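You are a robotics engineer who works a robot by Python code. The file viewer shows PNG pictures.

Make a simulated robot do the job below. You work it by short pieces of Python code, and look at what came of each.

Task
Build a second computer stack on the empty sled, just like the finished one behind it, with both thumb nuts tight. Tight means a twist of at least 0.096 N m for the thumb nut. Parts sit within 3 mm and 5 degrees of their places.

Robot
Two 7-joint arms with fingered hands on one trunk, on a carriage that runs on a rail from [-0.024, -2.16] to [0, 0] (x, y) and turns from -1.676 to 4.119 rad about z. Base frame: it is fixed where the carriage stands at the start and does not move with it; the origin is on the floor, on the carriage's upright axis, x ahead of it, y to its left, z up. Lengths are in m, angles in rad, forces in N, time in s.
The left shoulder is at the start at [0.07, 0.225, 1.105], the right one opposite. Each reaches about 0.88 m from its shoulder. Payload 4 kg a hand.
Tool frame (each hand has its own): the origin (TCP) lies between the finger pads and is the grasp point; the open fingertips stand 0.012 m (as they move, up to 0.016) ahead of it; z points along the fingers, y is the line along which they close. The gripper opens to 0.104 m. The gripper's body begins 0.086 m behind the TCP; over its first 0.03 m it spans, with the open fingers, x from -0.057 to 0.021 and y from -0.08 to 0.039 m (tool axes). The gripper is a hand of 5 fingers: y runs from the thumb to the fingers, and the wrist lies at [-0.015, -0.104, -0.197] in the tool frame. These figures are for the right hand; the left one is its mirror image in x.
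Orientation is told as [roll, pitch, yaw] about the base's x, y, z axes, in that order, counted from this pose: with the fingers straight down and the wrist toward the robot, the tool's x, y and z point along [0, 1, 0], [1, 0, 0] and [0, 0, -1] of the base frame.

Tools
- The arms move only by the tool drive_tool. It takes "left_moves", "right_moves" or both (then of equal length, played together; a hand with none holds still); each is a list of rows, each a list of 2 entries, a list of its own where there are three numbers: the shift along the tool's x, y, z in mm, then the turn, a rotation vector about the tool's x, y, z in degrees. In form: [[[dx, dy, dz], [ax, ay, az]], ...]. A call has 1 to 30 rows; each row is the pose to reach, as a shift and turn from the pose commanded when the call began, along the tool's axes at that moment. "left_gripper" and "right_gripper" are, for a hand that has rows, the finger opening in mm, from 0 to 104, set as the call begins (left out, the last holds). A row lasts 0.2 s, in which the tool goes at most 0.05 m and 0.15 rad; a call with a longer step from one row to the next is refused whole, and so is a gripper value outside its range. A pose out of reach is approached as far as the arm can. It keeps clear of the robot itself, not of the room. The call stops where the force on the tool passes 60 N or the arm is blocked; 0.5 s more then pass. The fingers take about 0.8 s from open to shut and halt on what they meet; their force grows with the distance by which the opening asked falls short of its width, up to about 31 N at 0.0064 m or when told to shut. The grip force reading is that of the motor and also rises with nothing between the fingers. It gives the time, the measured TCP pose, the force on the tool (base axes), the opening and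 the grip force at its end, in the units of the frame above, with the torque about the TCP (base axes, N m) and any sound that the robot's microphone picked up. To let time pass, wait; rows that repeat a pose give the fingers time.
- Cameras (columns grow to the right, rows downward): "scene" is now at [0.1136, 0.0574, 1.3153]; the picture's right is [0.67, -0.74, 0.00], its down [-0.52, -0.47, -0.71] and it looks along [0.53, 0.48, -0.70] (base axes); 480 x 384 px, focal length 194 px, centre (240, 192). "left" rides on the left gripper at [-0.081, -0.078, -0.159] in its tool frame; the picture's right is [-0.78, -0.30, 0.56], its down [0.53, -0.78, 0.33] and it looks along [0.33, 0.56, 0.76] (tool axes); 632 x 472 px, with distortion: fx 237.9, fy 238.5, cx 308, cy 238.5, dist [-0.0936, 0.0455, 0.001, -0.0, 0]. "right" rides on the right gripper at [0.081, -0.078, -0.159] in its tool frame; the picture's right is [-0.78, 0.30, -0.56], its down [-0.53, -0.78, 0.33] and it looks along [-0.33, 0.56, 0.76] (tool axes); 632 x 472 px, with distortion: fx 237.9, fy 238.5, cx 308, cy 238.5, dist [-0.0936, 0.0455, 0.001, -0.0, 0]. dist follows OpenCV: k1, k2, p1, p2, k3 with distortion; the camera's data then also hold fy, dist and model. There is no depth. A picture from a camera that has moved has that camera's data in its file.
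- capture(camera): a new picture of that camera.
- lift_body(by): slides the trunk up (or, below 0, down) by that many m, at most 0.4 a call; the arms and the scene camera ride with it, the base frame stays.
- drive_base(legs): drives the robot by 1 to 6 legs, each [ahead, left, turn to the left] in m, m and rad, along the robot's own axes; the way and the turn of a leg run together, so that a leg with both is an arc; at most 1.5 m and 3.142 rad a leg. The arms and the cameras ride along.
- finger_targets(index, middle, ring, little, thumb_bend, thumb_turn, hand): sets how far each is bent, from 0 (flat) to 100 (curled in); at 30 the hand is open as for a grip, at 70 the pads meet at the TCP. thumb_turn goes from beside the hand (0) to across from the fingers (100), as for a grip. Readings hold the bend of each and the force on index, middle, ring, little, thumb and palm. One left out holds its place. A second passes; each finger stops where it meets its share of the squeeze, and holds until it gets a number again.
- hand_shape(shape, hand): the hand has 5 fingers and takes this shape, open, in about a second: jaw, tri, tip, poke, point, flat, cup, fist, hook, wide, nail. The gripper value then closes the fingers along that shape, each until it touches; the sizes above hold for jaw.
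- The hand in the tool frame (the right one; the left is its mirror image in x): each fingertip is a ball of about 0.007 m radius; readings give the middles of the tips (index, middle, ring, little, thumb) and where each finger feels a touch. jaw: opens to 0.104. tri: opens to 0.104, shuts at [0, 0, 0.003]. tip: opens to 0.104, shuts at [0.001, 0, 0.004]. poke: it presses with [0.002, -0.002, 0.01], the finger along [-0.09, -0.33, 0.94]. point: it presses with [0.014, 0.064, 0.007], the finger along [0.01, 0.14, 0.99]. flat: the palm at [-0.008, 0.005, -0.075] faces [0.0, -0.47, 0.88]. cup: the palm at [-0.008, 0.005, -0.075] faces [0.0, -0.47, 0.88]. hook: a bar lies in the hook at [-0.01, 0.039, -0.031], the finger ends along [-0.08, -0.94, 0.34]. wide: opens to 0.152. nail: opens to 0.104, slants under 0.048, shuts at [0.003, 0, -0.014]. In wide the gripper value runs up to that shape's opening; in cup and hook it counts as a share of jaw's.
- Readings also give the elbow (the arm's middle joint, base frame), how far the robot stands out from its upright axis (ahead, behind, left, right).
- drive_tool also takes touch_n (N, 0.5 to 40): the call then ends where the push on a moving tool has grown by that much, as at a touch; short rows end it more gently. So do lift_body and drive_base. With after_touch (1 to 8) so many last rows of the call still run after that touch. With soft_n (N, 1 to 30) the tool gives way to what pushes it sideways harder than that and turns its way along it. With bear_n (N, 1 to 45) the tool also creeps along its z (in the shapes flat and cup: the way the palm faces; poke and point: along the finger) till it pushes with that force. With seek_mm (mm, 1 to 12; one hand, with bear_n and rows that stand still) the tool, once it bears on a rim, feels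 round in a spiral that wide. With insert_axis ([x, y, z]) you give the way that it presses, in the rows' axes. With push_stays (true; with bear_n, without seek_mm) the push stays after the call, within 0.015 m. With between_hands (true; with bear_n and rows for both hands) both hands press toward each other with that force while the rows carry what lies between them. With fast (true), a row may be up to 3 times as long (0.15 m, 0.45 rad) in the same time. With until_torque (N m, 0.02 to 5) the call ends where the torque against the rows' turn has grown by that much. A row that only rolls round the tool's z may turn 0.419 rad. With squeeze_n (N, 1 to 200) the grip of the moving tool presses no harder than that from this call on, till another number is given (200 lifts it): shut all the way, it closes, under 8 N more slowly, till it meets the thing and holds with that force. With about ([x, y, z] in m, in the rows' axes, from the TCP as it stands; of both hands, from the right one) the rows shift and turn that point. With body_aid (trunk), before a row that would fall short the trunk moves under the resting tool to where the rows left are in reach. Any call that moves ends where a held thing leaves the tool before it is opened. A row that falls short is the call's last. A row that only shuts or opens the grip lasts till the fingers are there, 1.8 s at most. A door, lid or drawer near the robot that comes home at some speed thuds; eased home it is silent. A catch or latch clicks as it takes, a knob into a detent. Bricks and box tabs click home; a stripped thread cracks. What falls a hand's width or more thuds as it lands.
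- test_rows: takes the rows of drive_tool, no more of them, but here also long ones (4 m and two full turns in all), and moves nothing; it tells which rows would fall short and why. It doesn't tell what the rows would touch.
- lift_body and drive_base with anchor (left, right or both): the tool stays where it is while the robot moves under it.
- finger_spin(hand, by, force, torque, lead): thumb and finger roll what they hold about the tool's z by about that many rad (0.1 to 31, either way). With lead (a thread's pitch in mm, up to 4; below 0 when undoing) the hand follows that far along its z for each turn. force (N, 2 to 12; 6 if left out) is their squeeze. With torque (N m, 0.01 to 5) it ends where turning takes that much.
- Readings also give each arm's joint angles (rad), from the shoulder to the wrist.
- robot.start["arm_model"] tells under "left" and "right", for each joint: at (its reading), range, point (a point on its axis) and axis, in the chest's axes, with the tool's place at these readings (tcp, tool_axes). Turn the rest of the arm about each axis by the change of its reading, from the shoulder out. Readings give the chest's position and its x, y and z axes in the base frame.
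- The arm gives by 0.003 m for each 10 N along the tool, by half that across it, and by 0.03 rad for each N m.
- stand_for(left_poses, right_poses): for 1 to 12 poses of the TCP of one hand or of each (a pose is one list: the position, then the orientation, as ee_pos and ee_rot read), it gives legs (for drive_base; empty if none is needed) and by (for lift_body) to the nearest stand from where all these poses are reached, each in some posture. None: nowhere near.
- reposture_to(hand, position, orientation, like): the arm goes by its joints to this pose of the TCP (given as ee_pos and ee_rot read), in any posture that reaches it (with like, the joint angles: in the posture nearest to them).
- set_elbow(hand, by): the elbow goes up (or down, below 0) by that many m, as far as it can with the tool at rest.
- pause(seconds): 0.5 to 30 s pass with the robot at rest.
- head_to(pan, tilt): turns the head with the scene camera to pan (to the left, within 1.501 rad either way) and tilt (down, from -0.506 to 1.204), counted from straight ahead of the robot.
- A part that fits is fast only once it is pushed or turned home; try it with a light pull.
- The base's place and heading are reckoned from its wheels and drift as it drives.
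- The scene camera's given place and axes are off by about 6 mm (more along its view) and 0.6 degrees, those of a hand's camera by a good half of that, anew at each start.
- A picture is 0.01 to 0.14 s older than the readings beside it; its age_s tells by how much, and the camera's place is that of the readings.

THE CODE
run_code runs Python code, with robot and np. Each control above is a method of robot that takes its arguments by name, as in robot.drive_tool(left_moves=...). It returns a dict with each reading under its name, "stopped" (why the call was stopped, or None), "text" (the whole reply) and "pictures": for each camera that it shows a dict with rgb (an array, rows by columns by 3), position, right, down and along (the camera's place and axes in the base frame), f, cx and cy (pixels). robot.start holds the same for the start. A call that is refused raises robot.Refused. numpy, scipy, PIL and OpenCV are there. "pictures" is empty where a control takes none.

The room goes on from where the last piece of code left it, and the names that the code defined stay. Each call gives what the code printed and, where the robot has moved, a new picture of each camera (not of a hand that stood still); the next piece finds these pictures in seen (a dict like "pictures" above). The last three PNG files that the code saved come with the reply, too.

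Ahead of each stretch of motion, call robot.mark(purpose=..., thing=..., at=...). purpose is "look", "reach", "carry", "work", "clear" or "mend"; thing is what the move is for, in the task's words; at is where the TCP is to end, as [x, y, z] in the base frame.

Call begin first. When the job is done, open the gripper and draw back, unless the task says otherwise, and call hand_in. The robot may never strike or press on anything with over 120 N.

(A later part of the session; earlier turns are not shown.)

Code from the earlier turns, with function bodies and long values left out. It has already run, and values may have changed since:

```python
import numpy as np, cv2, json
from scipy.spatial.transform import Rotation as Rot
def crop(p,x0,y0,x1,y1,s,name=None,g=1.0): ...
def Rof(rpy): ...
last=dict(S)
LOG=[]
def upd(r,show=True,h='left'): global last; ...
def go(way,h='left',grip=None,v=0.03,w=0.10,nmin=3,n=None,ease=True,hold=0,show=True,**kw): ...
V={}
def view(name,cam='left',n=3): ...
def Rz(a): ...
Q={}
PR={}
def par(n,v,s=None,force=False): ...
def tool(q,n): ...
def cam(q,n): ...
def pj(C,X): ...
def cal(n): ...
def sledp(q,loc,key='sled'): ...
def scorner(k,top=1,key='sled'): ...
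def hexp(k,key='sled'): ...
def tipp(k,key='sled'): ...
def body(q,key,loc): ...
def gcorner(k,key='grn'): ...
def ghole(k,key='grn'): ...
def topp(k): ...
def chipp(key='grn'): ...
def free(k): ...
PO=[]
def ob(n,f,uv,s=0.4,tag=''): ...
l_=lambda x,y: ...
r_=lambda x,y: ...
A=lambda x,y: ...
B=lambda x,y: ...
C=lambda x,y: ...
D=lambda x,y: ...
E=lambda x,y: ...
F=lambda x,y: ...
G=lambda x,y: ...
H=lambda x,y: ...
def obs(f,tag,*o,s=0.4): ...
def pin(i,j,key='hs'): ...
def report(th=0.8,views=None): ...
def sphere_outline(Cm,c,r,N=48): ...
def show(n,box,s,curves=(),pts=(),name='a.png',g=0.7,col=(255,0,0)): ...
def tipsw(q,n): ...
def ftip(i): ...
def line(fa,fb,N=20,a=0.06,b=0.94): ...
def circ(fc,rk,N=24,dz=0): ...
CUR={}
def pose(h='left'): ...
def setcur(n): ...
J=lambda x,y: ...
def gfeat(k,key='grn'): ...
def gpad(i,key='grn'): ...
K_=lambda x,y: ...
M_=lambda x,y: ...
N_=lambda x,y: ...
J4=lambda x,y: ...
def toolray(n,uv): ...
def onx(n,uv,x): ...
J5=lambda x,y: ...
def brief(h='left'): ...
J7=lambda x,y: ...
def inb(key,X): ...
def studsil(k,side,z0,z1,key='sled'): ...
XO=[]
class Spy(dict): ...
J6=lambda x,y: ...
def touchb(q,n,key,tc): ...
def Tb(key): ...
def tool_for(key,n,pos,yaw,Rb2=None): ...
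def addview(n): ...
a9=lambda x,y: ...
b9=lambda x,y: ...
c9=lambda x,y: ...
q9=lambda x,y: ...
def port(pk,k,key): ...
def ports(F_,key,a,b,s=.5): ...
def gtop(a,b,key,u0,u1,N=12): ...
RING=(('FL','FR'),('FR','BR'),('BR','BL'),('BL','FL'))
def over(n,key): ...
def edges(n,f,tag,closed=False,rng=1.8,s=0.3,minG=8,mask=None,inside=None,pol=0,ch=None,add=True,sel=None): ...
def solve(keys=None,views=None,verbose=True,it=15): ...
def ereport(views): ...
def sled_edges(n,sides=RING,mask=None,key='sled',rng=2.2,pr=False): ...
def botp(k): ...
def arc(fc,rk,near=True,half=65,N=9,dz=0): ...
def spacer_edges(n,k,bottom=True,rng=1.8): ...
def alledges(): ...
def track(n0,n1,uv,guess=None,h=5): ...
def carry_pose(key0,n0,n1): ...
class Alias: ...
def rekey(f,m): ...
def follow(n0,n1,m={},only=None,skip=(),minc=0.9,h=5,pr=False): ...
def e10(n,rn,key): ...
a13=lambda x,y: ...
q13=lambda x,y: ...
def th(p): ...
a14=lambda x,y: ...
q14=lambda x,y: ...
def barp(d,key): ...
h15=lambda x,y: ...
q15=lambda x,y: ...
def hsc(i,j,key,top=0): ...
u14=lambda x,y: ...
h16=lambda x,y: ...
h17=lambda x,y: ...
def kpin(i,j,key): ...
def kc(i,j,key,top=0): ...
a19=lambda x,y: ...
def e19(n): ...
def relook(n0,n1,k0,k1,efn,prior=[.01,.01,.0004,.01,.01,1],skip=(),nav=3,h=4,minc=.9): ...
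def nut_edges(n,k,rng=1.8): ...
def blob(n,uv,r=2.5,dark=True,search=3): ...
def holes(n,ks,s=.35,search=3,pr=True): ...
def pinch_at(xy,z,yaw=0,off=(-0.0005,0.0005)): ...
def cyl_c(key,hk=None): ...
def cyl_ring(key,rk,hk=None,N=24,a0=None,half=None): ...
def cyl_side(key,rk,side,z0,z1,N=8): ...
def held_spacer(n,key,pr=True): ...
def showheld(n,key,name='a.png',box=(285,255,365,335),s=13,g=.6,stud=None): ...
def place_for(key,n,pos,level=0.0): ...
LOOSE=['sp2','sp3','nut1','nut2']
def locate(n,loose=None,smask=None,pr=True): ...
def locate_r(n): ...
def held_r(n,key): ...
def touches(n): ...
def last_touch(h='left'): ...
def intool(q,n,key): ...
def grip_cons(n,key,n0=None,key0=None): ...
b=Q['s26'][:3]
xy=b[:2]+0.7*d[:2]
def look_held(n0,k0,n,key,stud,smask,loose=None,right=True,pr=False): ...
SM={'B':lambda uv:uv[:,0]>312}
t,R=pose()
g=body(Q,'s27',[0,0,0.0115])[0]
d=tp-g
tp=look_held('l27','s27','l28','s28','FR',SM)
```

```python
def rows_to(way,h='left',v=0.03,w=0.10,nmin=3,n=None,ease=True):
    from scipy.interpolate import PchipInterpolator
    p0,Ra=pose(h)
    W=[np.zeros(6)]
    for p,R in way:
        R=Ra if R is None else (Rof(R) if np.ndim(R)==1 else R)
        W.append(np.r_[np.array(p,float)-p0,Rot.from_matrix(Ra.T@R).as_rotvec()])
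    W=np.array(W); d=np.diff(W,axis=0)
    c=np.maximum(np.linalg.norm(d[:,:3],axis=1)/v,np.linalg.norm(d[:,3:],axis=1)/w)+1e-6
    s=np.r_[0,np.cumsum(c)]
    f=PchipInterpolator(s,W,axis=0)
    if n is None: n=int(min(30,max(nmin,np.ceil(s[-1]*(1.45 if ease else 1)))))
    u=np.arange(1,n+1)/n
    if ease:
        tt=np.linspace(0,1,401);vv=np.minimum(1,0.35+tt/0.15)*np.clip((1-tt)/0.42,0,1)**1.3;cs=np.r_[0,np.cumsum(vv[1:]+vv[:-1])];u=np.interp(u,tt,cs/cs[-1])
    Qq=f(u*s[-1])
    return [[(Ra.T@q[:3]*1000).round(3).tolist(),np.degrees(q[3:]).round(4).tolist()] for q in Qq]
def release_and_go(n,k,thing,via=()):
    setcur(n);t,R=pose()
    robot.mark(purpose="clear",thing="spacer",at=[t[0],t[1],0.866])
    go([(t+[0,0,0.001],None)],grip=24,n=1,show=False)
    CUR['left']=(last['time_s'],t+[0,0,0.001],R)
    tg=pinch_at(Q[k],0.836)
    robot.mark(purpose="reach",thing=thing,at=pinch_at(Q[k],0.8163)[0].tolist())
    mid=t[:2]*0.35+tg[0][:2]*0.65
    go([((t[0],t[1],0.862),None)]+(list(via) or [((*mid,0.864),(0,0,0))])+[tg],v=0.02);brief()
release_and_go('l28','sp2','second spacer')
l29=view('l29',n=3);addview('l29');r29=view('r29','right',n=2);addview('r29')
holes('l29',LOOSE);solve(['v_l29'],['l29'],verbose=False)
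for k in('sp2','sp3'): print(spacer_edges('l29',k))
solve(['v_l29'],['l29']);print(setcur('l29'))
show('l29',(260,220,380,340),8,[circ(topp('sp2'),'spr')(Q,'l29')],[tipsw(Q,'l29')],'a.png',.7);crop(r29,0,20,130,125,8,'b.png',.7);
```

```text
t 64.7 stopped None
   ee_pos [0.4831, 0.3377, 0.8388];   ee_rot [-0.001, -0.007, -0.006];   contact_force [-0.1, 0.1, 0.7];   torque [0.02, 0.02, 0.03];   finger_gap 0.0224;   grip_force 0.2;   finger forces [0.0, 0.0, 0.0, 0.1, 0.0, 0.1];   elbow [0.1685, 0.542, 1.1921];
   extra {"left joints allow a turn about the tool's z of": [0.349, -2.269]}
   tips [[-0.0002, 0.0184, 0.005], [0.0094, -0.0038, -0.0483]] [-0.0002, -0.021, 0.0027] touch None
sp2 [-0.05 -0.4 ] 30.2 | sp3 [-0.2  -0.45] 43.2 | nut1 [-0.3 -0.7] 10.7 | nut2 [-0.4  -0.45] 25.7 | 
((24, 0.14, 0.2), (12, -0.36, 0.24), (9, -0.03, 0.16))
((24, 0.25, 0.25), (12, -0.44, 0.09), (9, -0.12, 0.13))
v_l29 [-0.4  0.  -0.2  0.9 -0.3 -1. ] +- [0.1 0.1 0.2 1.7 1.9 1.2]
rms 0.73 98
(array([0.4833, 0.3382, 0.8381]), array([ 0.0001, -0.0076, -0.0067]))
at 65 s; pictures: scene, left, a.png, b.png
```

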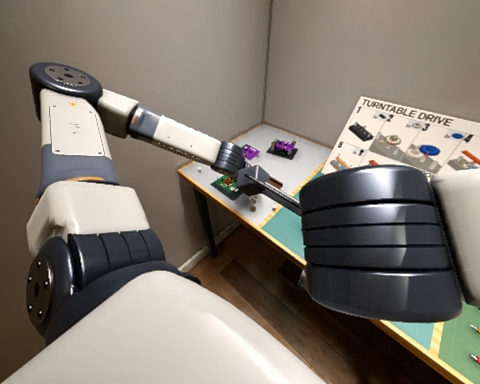

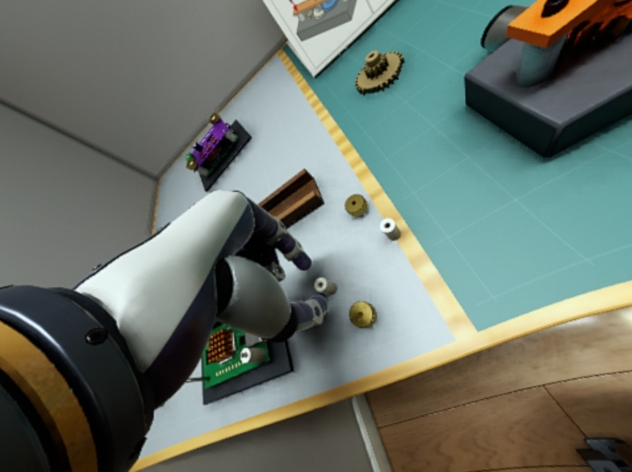

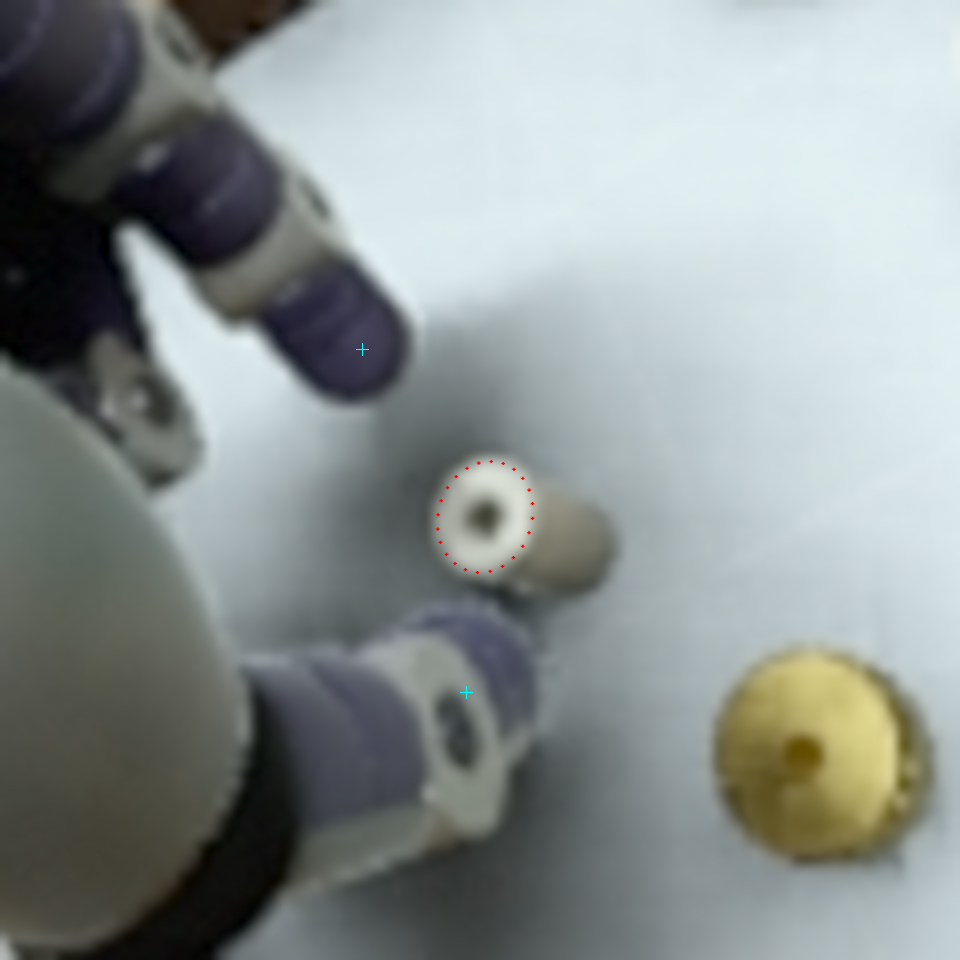

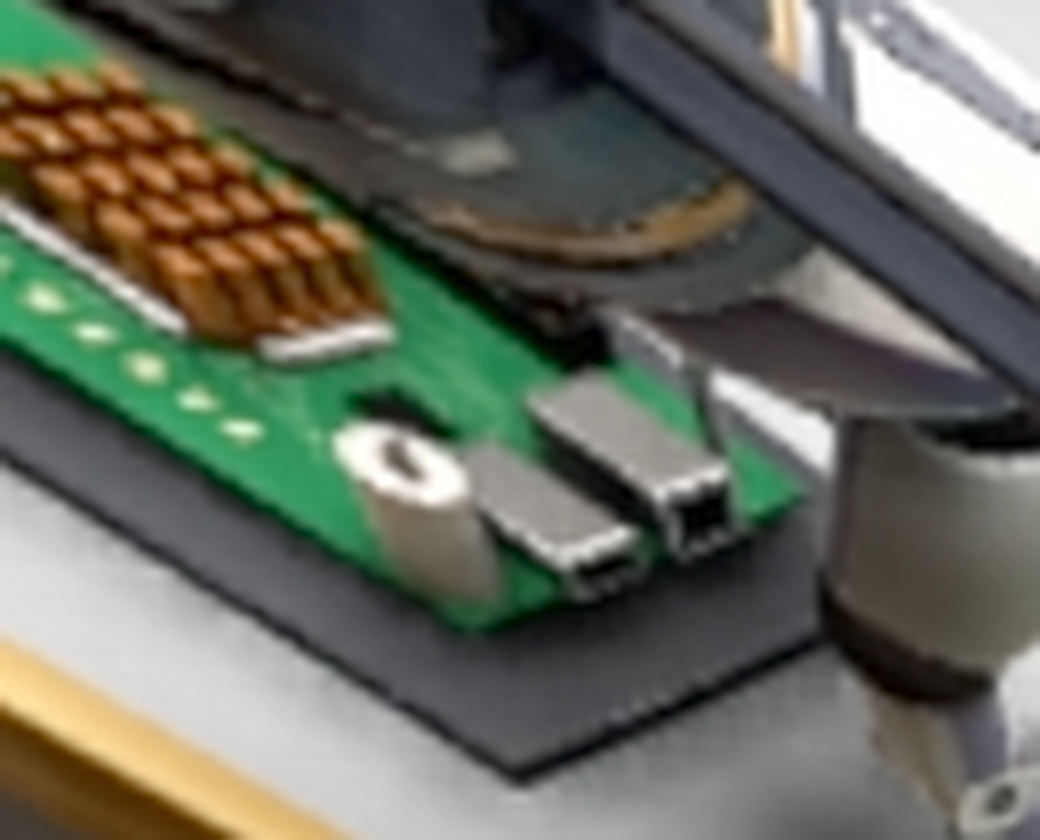

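```python
def pick_spacer(k,n,key,loose):
    go([pinch_at(Q[k],0.8163,off=(-0.0004,-0.0003))],v=0.006,show=False)
    view(n+'a',n=1);addview(n+'a');holes(n+'a',[k]+loose,pr=False);solve(['v_'+n+'a'],[n+'a'],verbose=False)
    t,R=tool(Q,n+'a');o=R.T@(topp(k)(Q,n+'a')[0]-t)*1000;print('spacer in tool',o.round(2))
    assert any(p[0]==n+'a' and p[4]==k for p in PO),'spacer not seen'
    if abs(o[0]+.4)>1.5 or abs(o[1]+.3)>1.2:
        setcur(n+'a');go([pinch_at(Q[k],0.8163,off=(-0.0004,-0.0003))],n=2,show=False);print('corrected')
    upd(robot.drive_tool(left_moves=[[[0,0,0],[0,0,0]]],left_gripper=0,squeeze_n=4));brief()
    view(n,n=3);addview(n);V[n]['tc']=last_touch();holes(n,loose,pr=False);solve(['v_'+n],[n],verbose=False)
    for kk in loose:
        if kk[0]=='s': spacer_edges(n,kk)
    solve(['v_'+n],[n],verbose=False)
    par(key,[*Q[k],Q['zt'][0],0,0,0],[.003,.003,.0003,.04,.04,1e-6],force=True);grip_cons(n,key)
    for i in range(2): held_spacer(n,key,pr=i>0);solve([key],[n],verbose=i>0)
    setcur(n)
def carry_spacer(n,key,stud,thing,zc=0.85):
    tp=tipp(stud)(Q,n)[0];b=Q[key][:3].copy()
    robot.mark(purpose="carry",thing=thing,at=place_for(key,n,tp+[0,0,-0.016])[0].tolist())
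    d=tp[:2]-b[:2];L_=np.linalg.norm(d);u=d/L_
    way=[place_for(key,n,b+[*(u*0.002),0.026],0.3),place_for(key,n,[*(b[:2]+u*min(0.03,L_*0.4)),zc+0.002],0.7),place_for(key,n,[*(tp[:2]-u*0.012),max(zc,tp[2]+0.008)+0.002],0.7),place_for(key,n,tp+[0,0,0.0035],0.7)]
    go(way,v=0.016);brief()
LOOSE=['sp3','nut1','nut2']
pick_spacer('sp2','l30','s30',LOOSE)
assert last['left_finger forces'][0]>1.5
carry_spacer('l30','s30','BR','second spacer',zc=0.846)
tp=look_held('l30','s30','l31','s31','BR',{'FR':lambda uv:(uv[:,1]>345)|(uv[:,0]>338)},pr=True)
```

```text
spacer in tool [-0.67  0.01 -3.96]
t 67.2 stopped None
   ee_pos [0.4843, 0.3382, 0.816];   ee_rot [0.002, 0.007, 0.003];   contact_force [0.2, 0.1, 0.1];   torque [-0.03, 0.0, -0.01];   finger_gap 0.0077;   grip_force 2.9;   finger forces [3.8, 0.1, 0.0, 0.0, 3.9, 0.0];   elbow [0.183, 0.5355, 1.1861];
   extra {'left_mean force': [0.2, 0.29, 0.15], 'left_touch': [[-0.0021, 0.0043, 0.0038], None, None, None, [-0.0012, -0.0075, 0.0029]], 'right_mean force': [0.08, 0.16, 0.06], "left joints allow a turn about the tool's z of": [2.793, -2.094]}
   tips [[-0.0008, 0.009, 0.004], [0.0086, -0.0044, -0.0493]] [0.0008, -0.0132, 0.003] touch [[-0.0021, 0.0043, 0.0038], None, None, None, [-0.0012, -0.0075, 0.0029]]
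hole [0.45 0.35] 15 (23, 0.29, 0.42) (9, 0.0, 0.41) (5, 0.04, 0.12)
s30 [482.2 336.5 800.9 -15.9  13.   -0. ] +- [ 0.2  0.2  0.3  9.7 11.5  0. ]
rms 0.9 41
t 69.7 stopped None
   ee_pos [0.5073, 0.4213, 0.8636];   ee_rot [0.013, -0.008, 0.005];   contact_force [-0.7, -0.5, -0.5];   torque [0.01, 0.01, 0.01];   finger_gap 0.001;   grip_force 2.7;   finger forces [4.1, 0.1, 0.1, 0.1, 4.2, 0.0];   elbow [0.1329, 0.5516, 1.1864];
   extra {'left_touch': [[-0.0021, 0.0044, 0.0051], None, None, None, [-0.0009, -0.0086, 0.0035]], "left joints allow a turn about the tool's z of": [0.175, -2.793]}
   tips [[-0.0006, 0.0084, 0.0055], [0.0089, -0.0036, -0.0525]] [-0.0006, -0.0141, 0.0037] touch [[-0.0021, 0.0044, 0.0051], None, None, None, [-0.0009, -0.0086, 0.0035]]
sp3 [-0.55  0.8 ] 25.8 | nut1 [-0.85  0.45] 11.3 | nut2 [-0.4   0.65] 26.9 | 
[ 0.6 -0.8 -0.7  0.3 -0.7 -0.8]
l31 sFLFR 20 -0.03 0.12 | l31 sFRBR 20 0.0 0.09 | l31 sp3o 24 0.04 0.24 | l31 sp3i 12 0.09 0.17 | l31 sp3b 9 -0.03 0.1 | 
hole [ 1.15 -0.45] 21 (11, 0.45, 0.64) (9, 0.96, 0.24) (6, 0.48, 0.07)
hole [ 0.15 -0.35] 21 (15, 0.17, 0.5) (9, 0.14, 0.13) (6, 0.25, 0.1)
bottom-tip [-0.26 -1.06  3.07] tilt [12. 17.] in tool [-2.06 -2.43 15.36]
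hole moved px [ 0.94 -0.52]
at 70 s; pictures: scene, left, a.png, b.png
```

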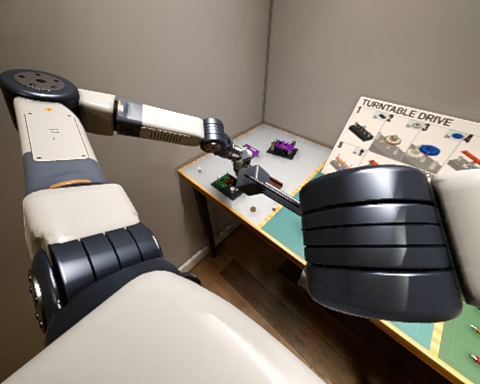

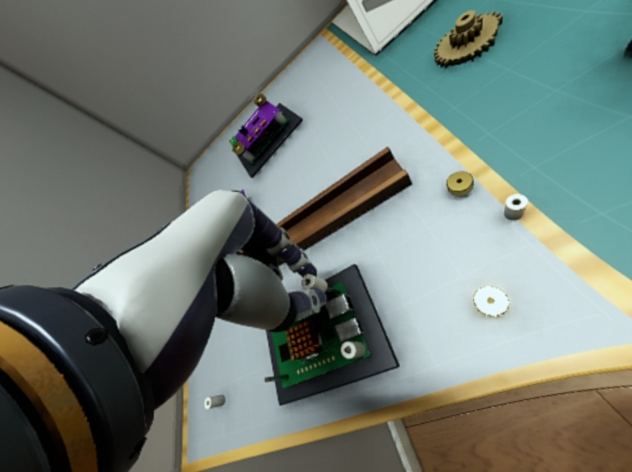

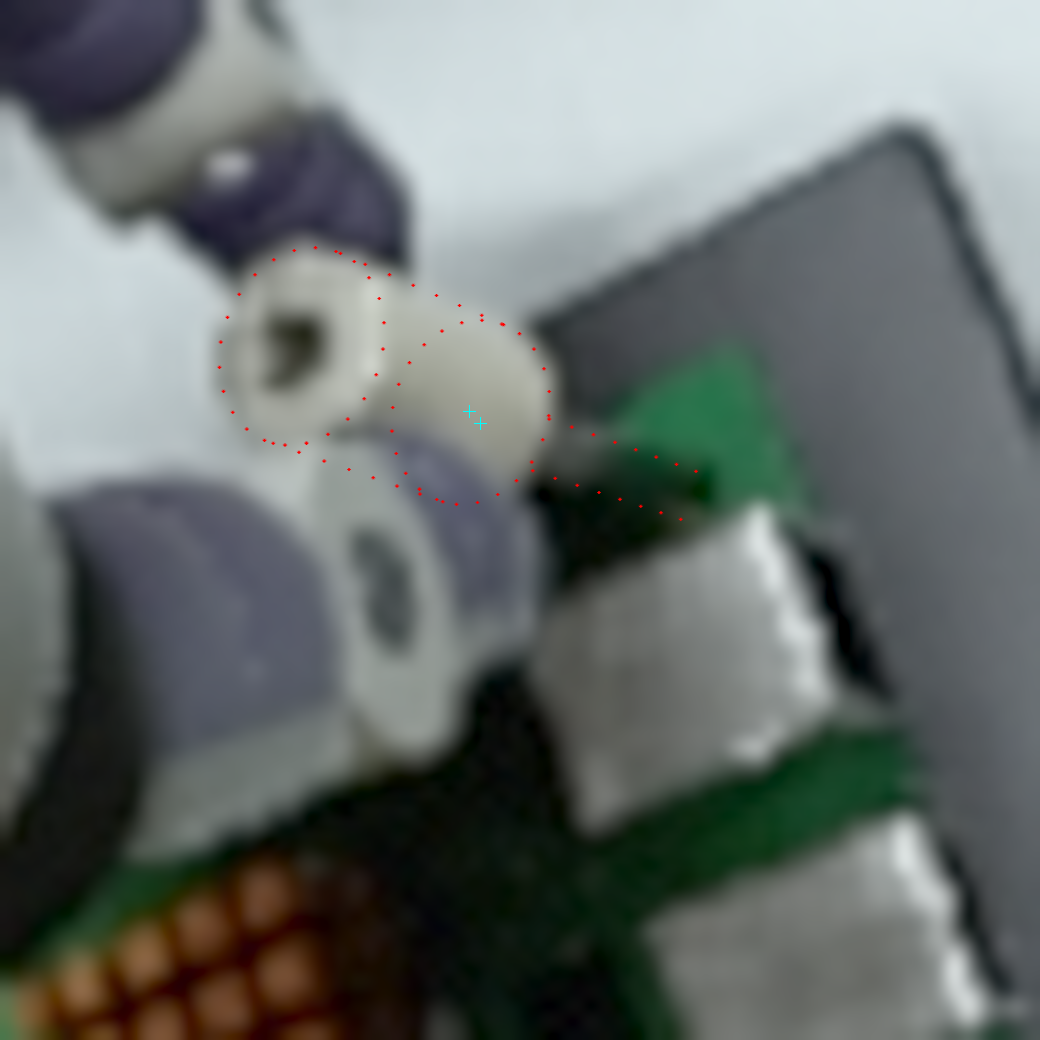

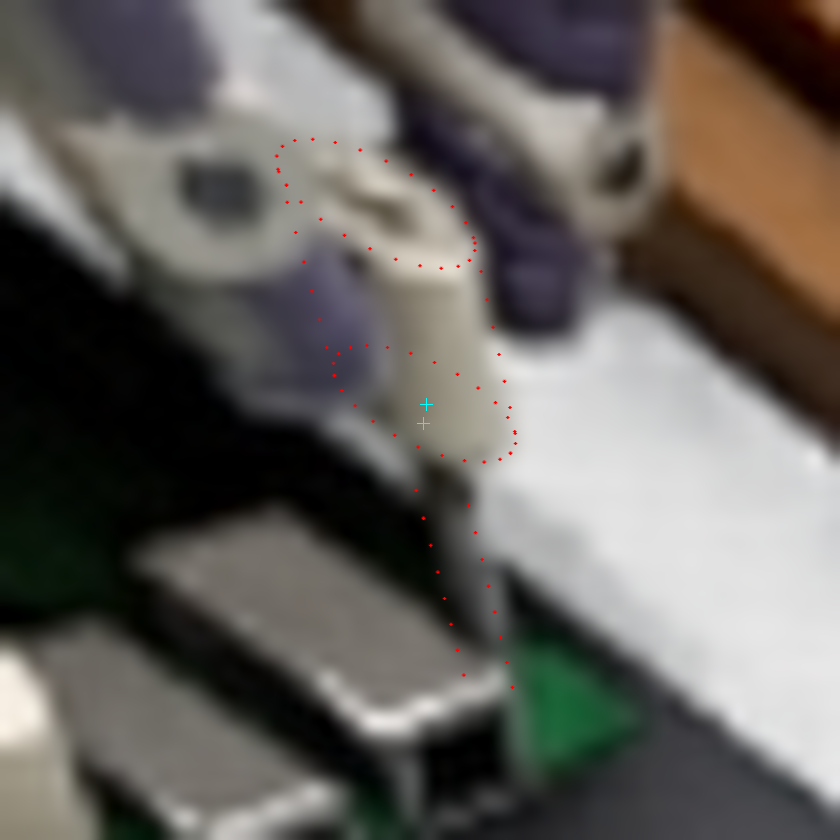

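```python
def engage(n,key,tp,dxy=None,depth=0.0045,lev=0.5):
    setcur(n);b=Q[key][:3];xy=b[:2]+(0.85*(tp-b)[:2] if dxy is None else np.array(dxy))
    go([place_for(key,n,[*xy,b[2]-0.0006],lev),place_for(key,n,[*xy,tp[2]-depth],lev)],v=0.0015,w=0.02,n=5,ease=False,touch_n=2.5);brief()
engage('l31','s31',tp,(0.0004,0.0008))
SMB={'FR':lambda uv:(uv[:,1]>335)|(uv[:,0]>338)}
tp=look_held('l31','s31','l32','s32','BR',SMB)
```

```text
t 71.0 stopped None
   ee_pos [0.509, 0.4213, 0.8559];   ee_rot [0.005, -0.013, 0.007];   contact_force [0.2, 0.6, -0.3];   torque [0.02, 0.03, -0.01];   finger_gap 0.001;   grip_force 2.5;   finger forces [4.0, 0.1, 0.0, 0.1, 4.2, 0.0];   elbow [0.1302, 0.551, 1.1825];
   extra {'left_touch': [[-0.0015, 0.0043, 0.005], None, None, None, [-0.0013, -0.0084, 0.0039]], "left joints allow a turn about the tool's z of": [0.175, -2.793]}
   tips [[-0.0006, 0.0084, 0.0055], [0.0089, -0.0036, -0.0525]] [-0.0006, -0.0141, 0.0037] touch [[-0.0015, 0.0043, 0.005], None, None, None, [-0.0013, -0.0084, 0.0039]]
bottom-tip [ 0.15 -0.45 -5.09] tilt [18. 26.] in tool [-1.8  -2.53 15.58]
hole moved px [ 0.04 -0.14]
at 71 s; pictures: scene, left, a.png, b.png
```

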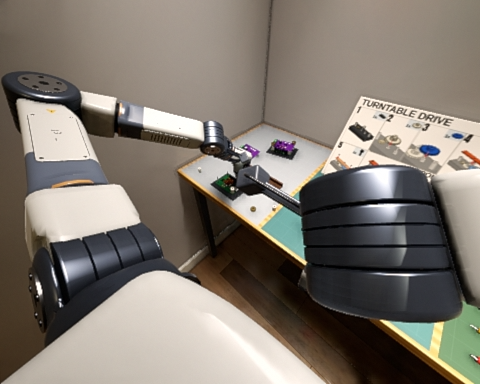

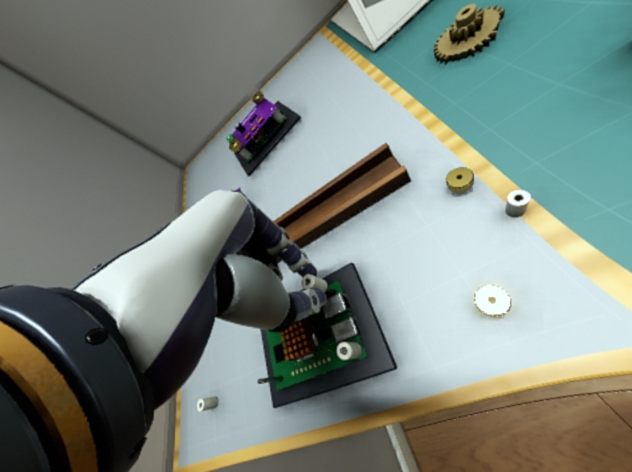

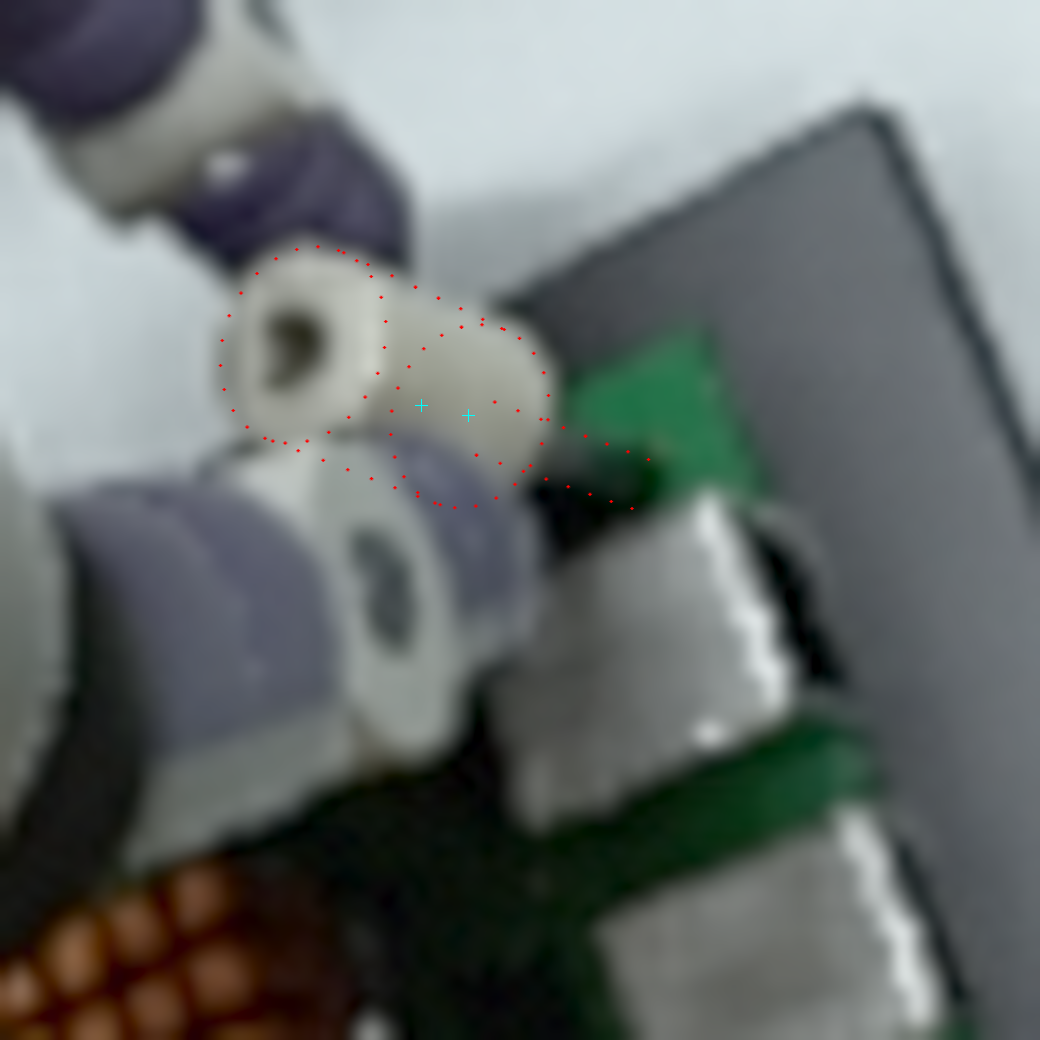

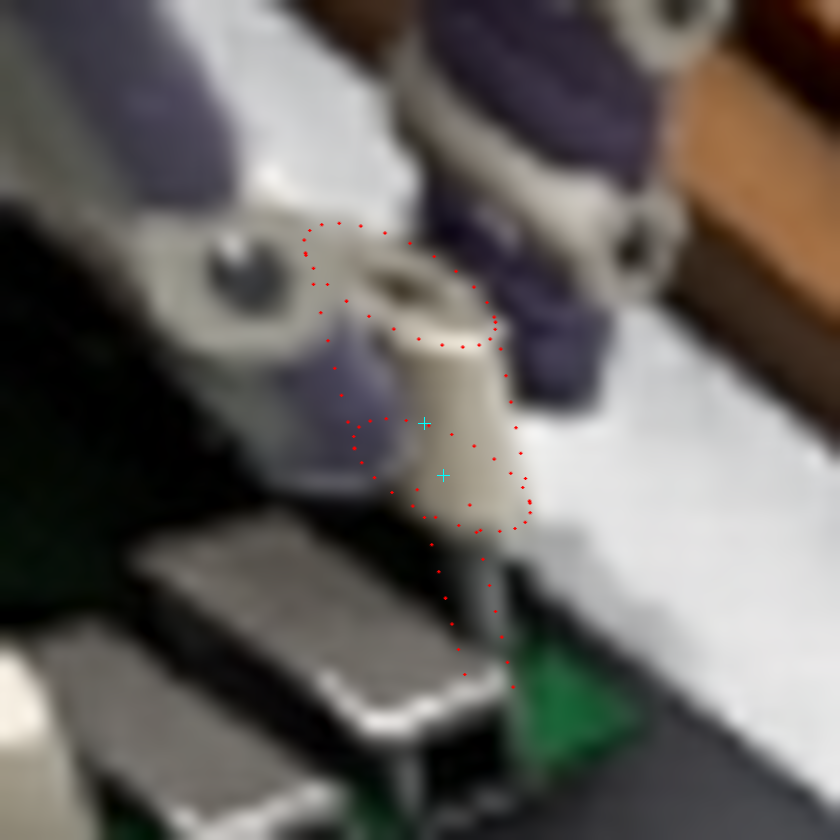

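```python
def slide_down(n,key,tp,zb):
    setcur(n);t,R=pose();g=body(Q,key,[0,0,0.008])[0];d=(tp-g)*0.7;dz=zb-Q[key][2]
    go([(t+[d[0],d[1],dz*0.2],None),(t+[d[0],d[1],dz],None)],v=0.004,n=4,ease=False,touch_n=2.5)
def release_go(k,thing,via=()):
    t,R=pose()
    robot.mark(purpose="clear",thing="spacer",at=[t[0],t[1],0.866])
    go([(t+[0,0,0.001],None)],grip=24,n=1,show=False)
    t,R=pose();tg=pinch_at(Q[k],0.836)
    robot.mark(purpose="reach",thing=thing,at=pinch_at(Q[k],0.8163)[0].tolist())
    mid=t[:2]*0.25+tg[0][:2]*0.75
    go([((t[0],t[1],0.866),None)]+(list(via) or [((*mid,0.864),(0,0,0))])+[tg],v=0.025);brief()
slide_down('l32','s32',tp,0.828)
release_go('sp3','third spacer')
l33=view('l33',n=3);addview('l33');r33=view('r33','right',n=2);addview('r33')
holes('l33',LOOSE);solve(['v_l33'],['l33'],verbose=False)
print(spacer_edges('l33','sp3'))
solve(['v_l33'],['l33']);print(setcur('l33'))
show('l33',(260,220,380,340),8,[circ(topp('sp3'),'spr')(Q,'l33')],[tipsw(Q,'l33')],'a.png',.7);crop(r33,0,20,130,125,8,'b.png',.7);
```

```text
t 72.3 stopped None
   ee_pos [0.5095, 0.4217, 0.8449];   ee_rot [0.005, -0.013, 0.007];   contact_force [0.2, 0.0, -0.1];   torque [-0.02, 0.01, 0.01];   finger_gap 0.0009;   grip_force 2.9;   finger forces [3.9, 0.1, 0.0, 0.0, 4.6, 0.0];   elbow [0.1369, 0.552, 1.1765];
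   extra {'left_touch': [[-0.0035, 0.0036, 0.0043], None, None, None, [-0.0015, -0.008, 0.0034]], "left joints allow a turn about the tool's z of": [0.175, -2.793]}
t 76.2 stopped None
   ee_pos [0.4992, 0.2654, 0.8363];   ee_rot [-0.001, -0.008, -0.004];   contact_force [0.1, 0.1, 0.3];   torque [0.0, 0.04, 0.01];   finger_gap 0.0257;   grip_force 0.0;   finger forces [0.0, 0.0, 0.1, 0.1, 0.1, 0.1];   elbow [0.2404, 0.5007, 1.2094];
   extra {"left joints allow a turn about the tool's z of": [0.698, -1.396]}
   tips [[-0.0004, 0.0196, 0.0042], [0.0089, -0.0049, -0.0477]] [-0.0001, -0.0205, 0.0025] touch None
sp3 [ 0.2 -0.5] 29.5 | nut1 [-0.05 -0.5 ] 16.1 | nut2 [ 3. -3.] 7.2 | 
((24, 0.2, 0.3), (12, 0.03, 0.15), (9, 0.27, 0.19))
v_l33 [ 0.   0.3 -0.4  0.6 -0.5  0.6] +- [0.2 0.3 0.5 1.9 1.9 1.9]
rms 0.79 49
(array([0.4987, 0.265 , 0.8362]), array([-0.0004, -0.0073, -0.003 ]))
at 76 s; pictures: scene, left, a.png, b.png
```

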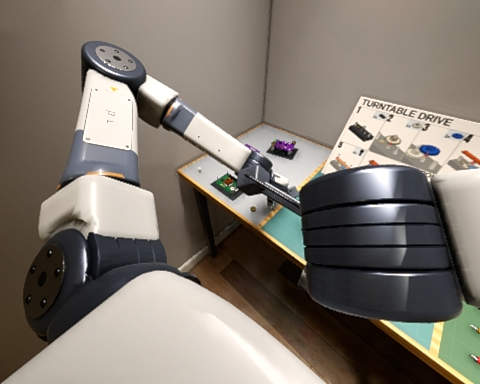

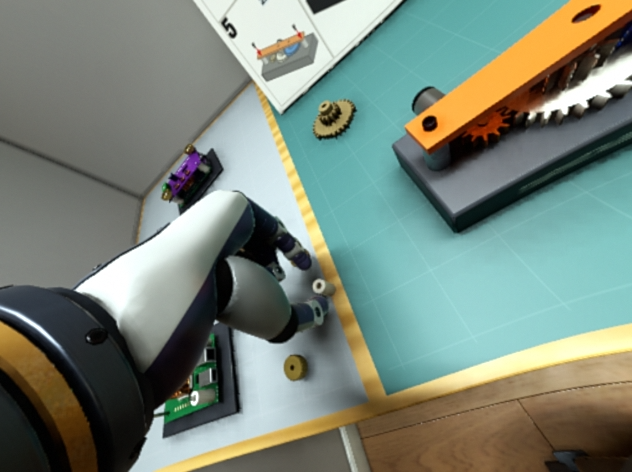

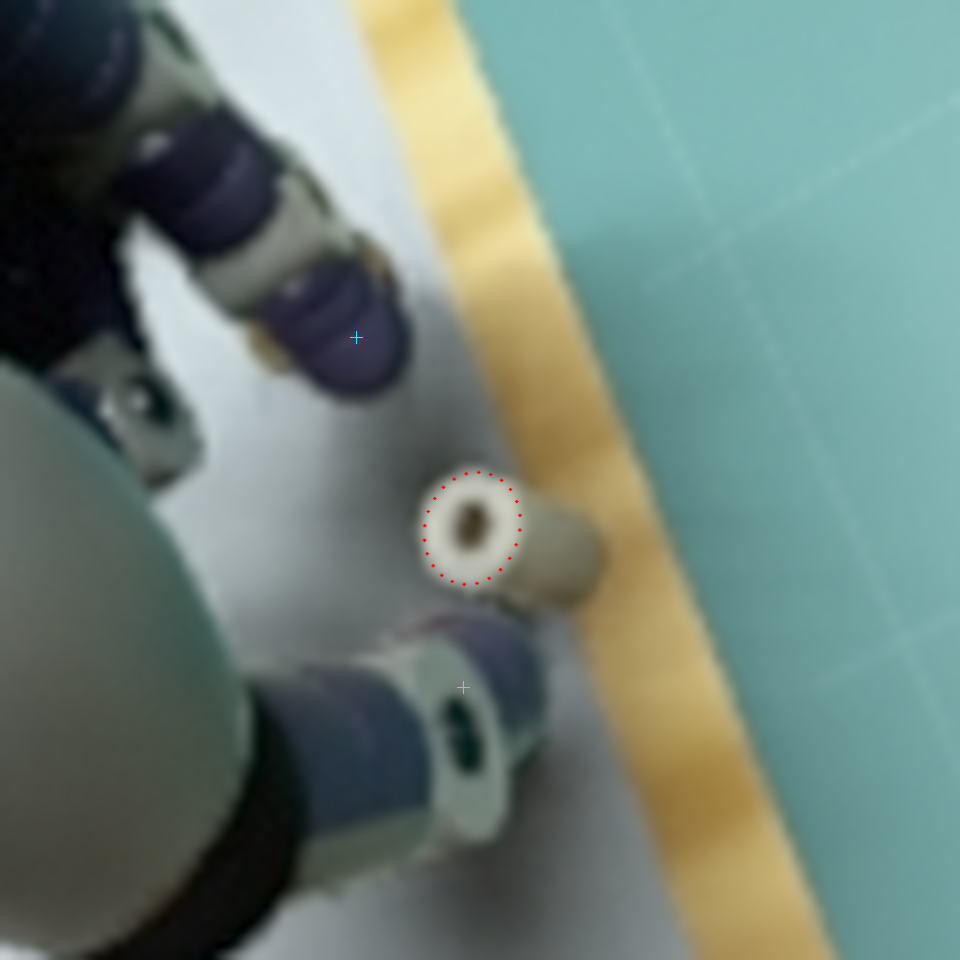

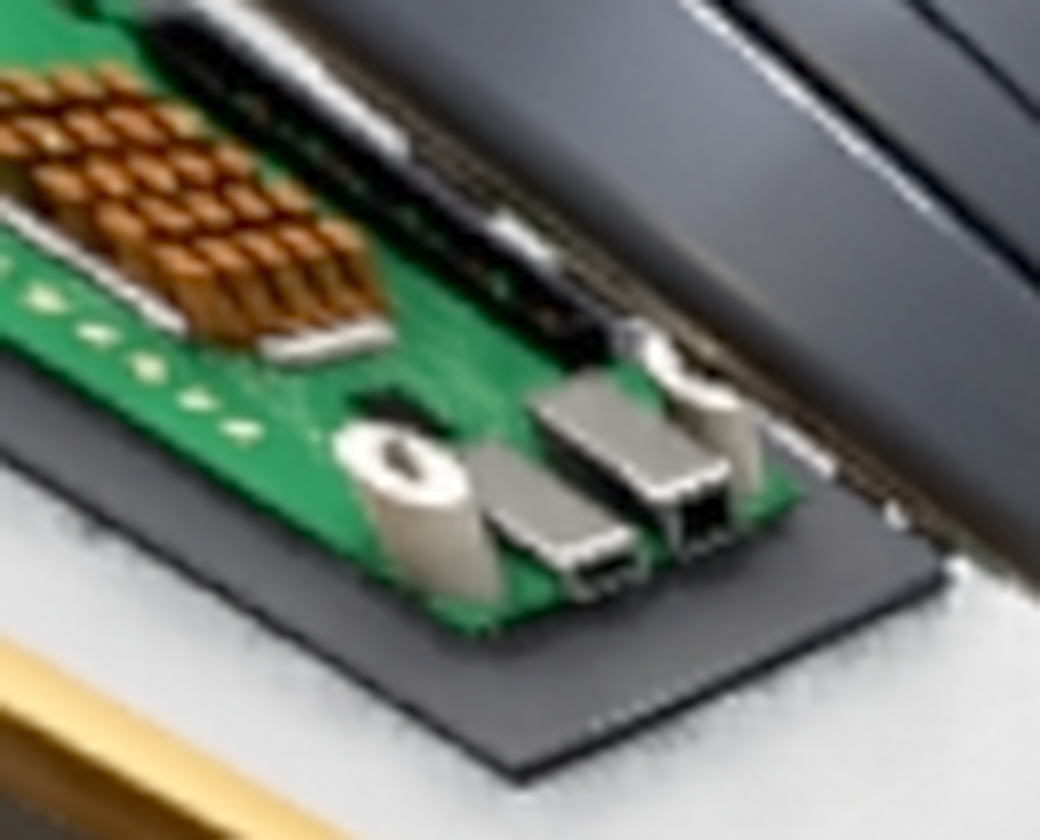

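```python
def pick_spacer(k,n,key,loose,off=(0.0,-0.0003),extra=None):
    go([pinch_at(Q[k],0.8163,off=off)],v=0.006,show=False)
    view(n+'a',n=1);addview(n+'a');holes(n+'a',[k]+loose,pr=True);solve(['v_'+n+'a'],[n+'a'],verbose=False)
    spacer_edges(n+'a',k)
    if extra: extra(n+'a')
    solve(['v_'+n+'a'],[n+'a'],verbose=False)
    t,R=tool(Q,n+'a');o=R.T@(topp(k)(Q,n+'a')[0]-t)*1000;print('spacer in tool',o.round(2))
    assert any(p[0]==n+'a' and p[4]==k for p in PO),'spacer not seen'
    if abs(o[0]-off[0]*1000)>1.3 or abs(o[1]-off[1]*1000)>1.3:
        setcur(n+'a');go([pinch_at(Q[k],0.8163,off=off)],n=2,show=False);print('corrected');t=None
    upd(robot.drive_tool(left_moves=[[[0,0,0],[0,0,0]]],left_gripper=0,squeeze_n=4));brief()
    view(n,n=3);addview(n);V[n]['tc']=last_touch()
    if t is not None:
        V[n]['t0'],V[n]['R0']=t,R;PR['v_'+n]=(np.zeros(6),np.array([.0002]*3+[.0005]*3))
    holes(n,loose,pr=False);solve(['v_'+n],[n],verbose=False)
    par(key,[*Q[k],Q['zt'][0],0,0,0],[.003,.003,.0003,.04,.04,1e-6],force=True);grip_cons(n,key)
    for i in range(2): held_spacer(n,key,pr=i>0);solve([key],[n],verbose=i>0)
    setcur(n)
pick_spacer('sp3','l34','s34',['nut1'],extra=lambda n:sled_edges(n,RING[:2],mask=lambda uv:uv[:,1]>345))
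assert last['left_finger forces'][0]>1.5
carry_spacer('l34','s34','BL','third spacer',zc=0.855)
LOOSE=['nut1','nut2','sp4']
tp=look_held('l34','s34','l35','s35','BL',{'B':lambda uv:uv[:,0]>335,'L':lambda uv:uv[:,1]>345},pr=True,right=False)
```

```text
sp3 [ 1.5 -0.5] 19.0 | nut1 [0.95 0.05] 14.7 | 
spacer in tool [-1.05  0.15 -4.32]
t 79.1 stopped None
   ee_pos [0.4969, 0.2649, 0.8174];   ee_rot [0.001, 0.004, -0.003];   contact_force [0.0, 0.7, 0.7];   torque [0.0, 0.02, 0.01];   finger_gap 0.0054;   grip_force 3.8;   finger forces [4.1, 0.1, 0.0, 0.1, 3.9, 0.0];   elbow [0.2539, 0.4946, 1.2106];
   extra {'left_mean force': [-0.07, 0.19, 0.16], 'left_touch': [[-0.0004, 0.0042, 0.004], None, None, None, [-0.0009, -0.0085, 0.0031]], 'right_mean force': [-0.07, -0.04, 0.04], "left joints allow a turn about the tool's z of": [2.269, -1.222]}
   tips [[-0.0006, 0.0085, 0.005], [0.0085, -0.0035, -0.052]] [0.0004, -0.0127, 0.0033] touch [[-0.0004, 0.0042, 0.004], None, None, None, [-0.0009, -0.0085, 0.0031]]
hole [ 0.2  -0.25] 16 (24, 0.14, 0.62) (9, 0.22, 0.44) (2, -1.35, 0.05)
s34 [495.3 265.  800.7 -20.6  33.    0. ] +- [ 0.3  0.2  0.3 10.6 13.6  0. ]
rms 1.15 39
t 84.5 stopped None
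   ee_pos [0.5114, 0.4999, 0.8576];   ee_rot [0.017, -0.018, -0.004];   contact_force [-0.3, 0.9, 0.7];   torque [0.03, 0.0, 0.02];   finger_gap 0.0043;   grip_force 4.1;   finger forces [4.0, 0.0, 0.0, 0.1, 4.0, 0.0];   elbow [0.1316, 0.5408, 1.2237];
   extra {'left_touch': [[-0.0011, 0.0047, 0.0034], None, None, None, [-0.0011, -0.0078, 0.0029]], "left joints allow a turn about the tool's z of": [0.0, 0.0]}
   tips [[-0.0008, 0.0082, 0.005], [0.0076, -0.004, -0.0548]] [-0.0005, -0.0138, 0.0028] touch [[-0.0011, 0.0047, 0.0034], None, None, None, [-0.0011, -0.0078, 0.0029]]
Traceback (most recent call last):
  File "code59", line 7, in look_held
    locate(n,loose,smask,pr=pr)
    ~~~~~~^^^^^^^^^^^^^^^^^^^^^
  File "code57", line 6, in locate
    holes(n,loose,pr=pr);solve(['v_'+n],[n],verbose=False)
    ~~~~~^^^^^^^^^^^^^^^
  File "code54", line 18, in holes
    u,v=blob(n,g,r,search=search)
        ~~~~^^^^^^^^^^^^^^^^^^^^^
  File "code54", line 12, in blob
    v=map_coordinates(Lg,[Y,X],order=3,mode='nearest');j=np.unravel_index(v.argmax(),v.shape)
ValueError: can't extend empty axis 1 using modes other than 'constant' or 'empty'
at 85 s; pictures: scene, left
```

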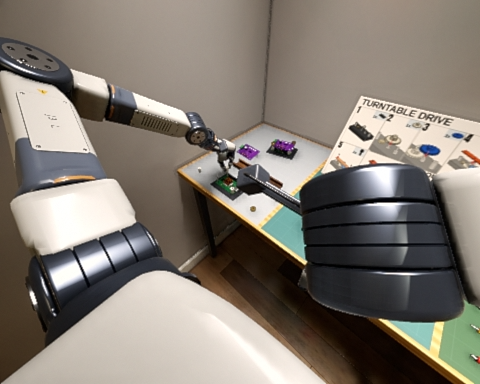

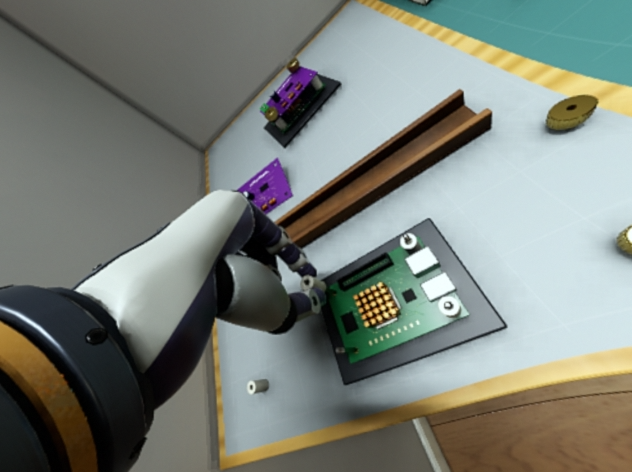

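```python
print(last['left_joint angles'],[ (l['time_s'],l['left_joint angles']) for l in LOG[-14::3]])
LOOSE=['nut2','sp4']
tp=look_held('l34','s34','l35','s35','BL',{'B':lambda uv:uv[:,0]>335,'L':lambda uv:uv[:,1]>325},pr=True,right=False)
crop(V['l35'],310,205,520,395,5.5,'b.png',.7);
```

```text
[-0.349, 1.965, -0.164, 1.796, 1.522, -0.356, 0.45] [(59.2, [-0.398, 1.236, 0.405, 2.128, 1.031, -1.096, 0.459]), (64.7, [-0.749, 1.927, 0.344, 2.176, 0.82, -0.717, 1.272]), (69.7, [-0.492, 1.847, 0.161, 1.979, 1.152, -0.634, 0.819]), (73.7, [-0.567, 1.84, 0.182, 1.967, 1.087, -0.59, 0.866]), (79.1, [-0.998, 2.204, 0.51, 2.173, 0.681, -0.77, 1.656])]
nut2 [-0.25  0.6 ] 5.3 | sp4 [ 0.6  -1.05] 46.8 | 
[-0.1  0.4  0.2  3.4 -0.6  3.6]
l35 sFLFR 20 -0.17 0.11 | l35 sFRBR 20 -0.02 0.13 | l35 sBRBL 16 -0.17 0.14 | l35 sBLFL 8 -0.15 0.17 | l35 sp4o 24 -0.23 0.18 | l35 sp4i 12 0.1 0.09 | l35 sp4b 9 -0.17 0.14 | 
hole [ 0.5 -0.2] 24 (17, -0.03, 0.57) (9, 0.01, 0.43) (4, -0.25, 0.83)
hole [ 0.15 -0.05] 24 (17, -0.15, 0.38) (9, 0.24, 0.25) (5, -0.24, 0.71)
bottom-tip [-1.41  0.05  3.73] tilt [43. 47.] in tool [-0.54 -3.29 15.18]
hole moved px [0.35 0.72]
at 85 s; pictures: a.png, b.png
```

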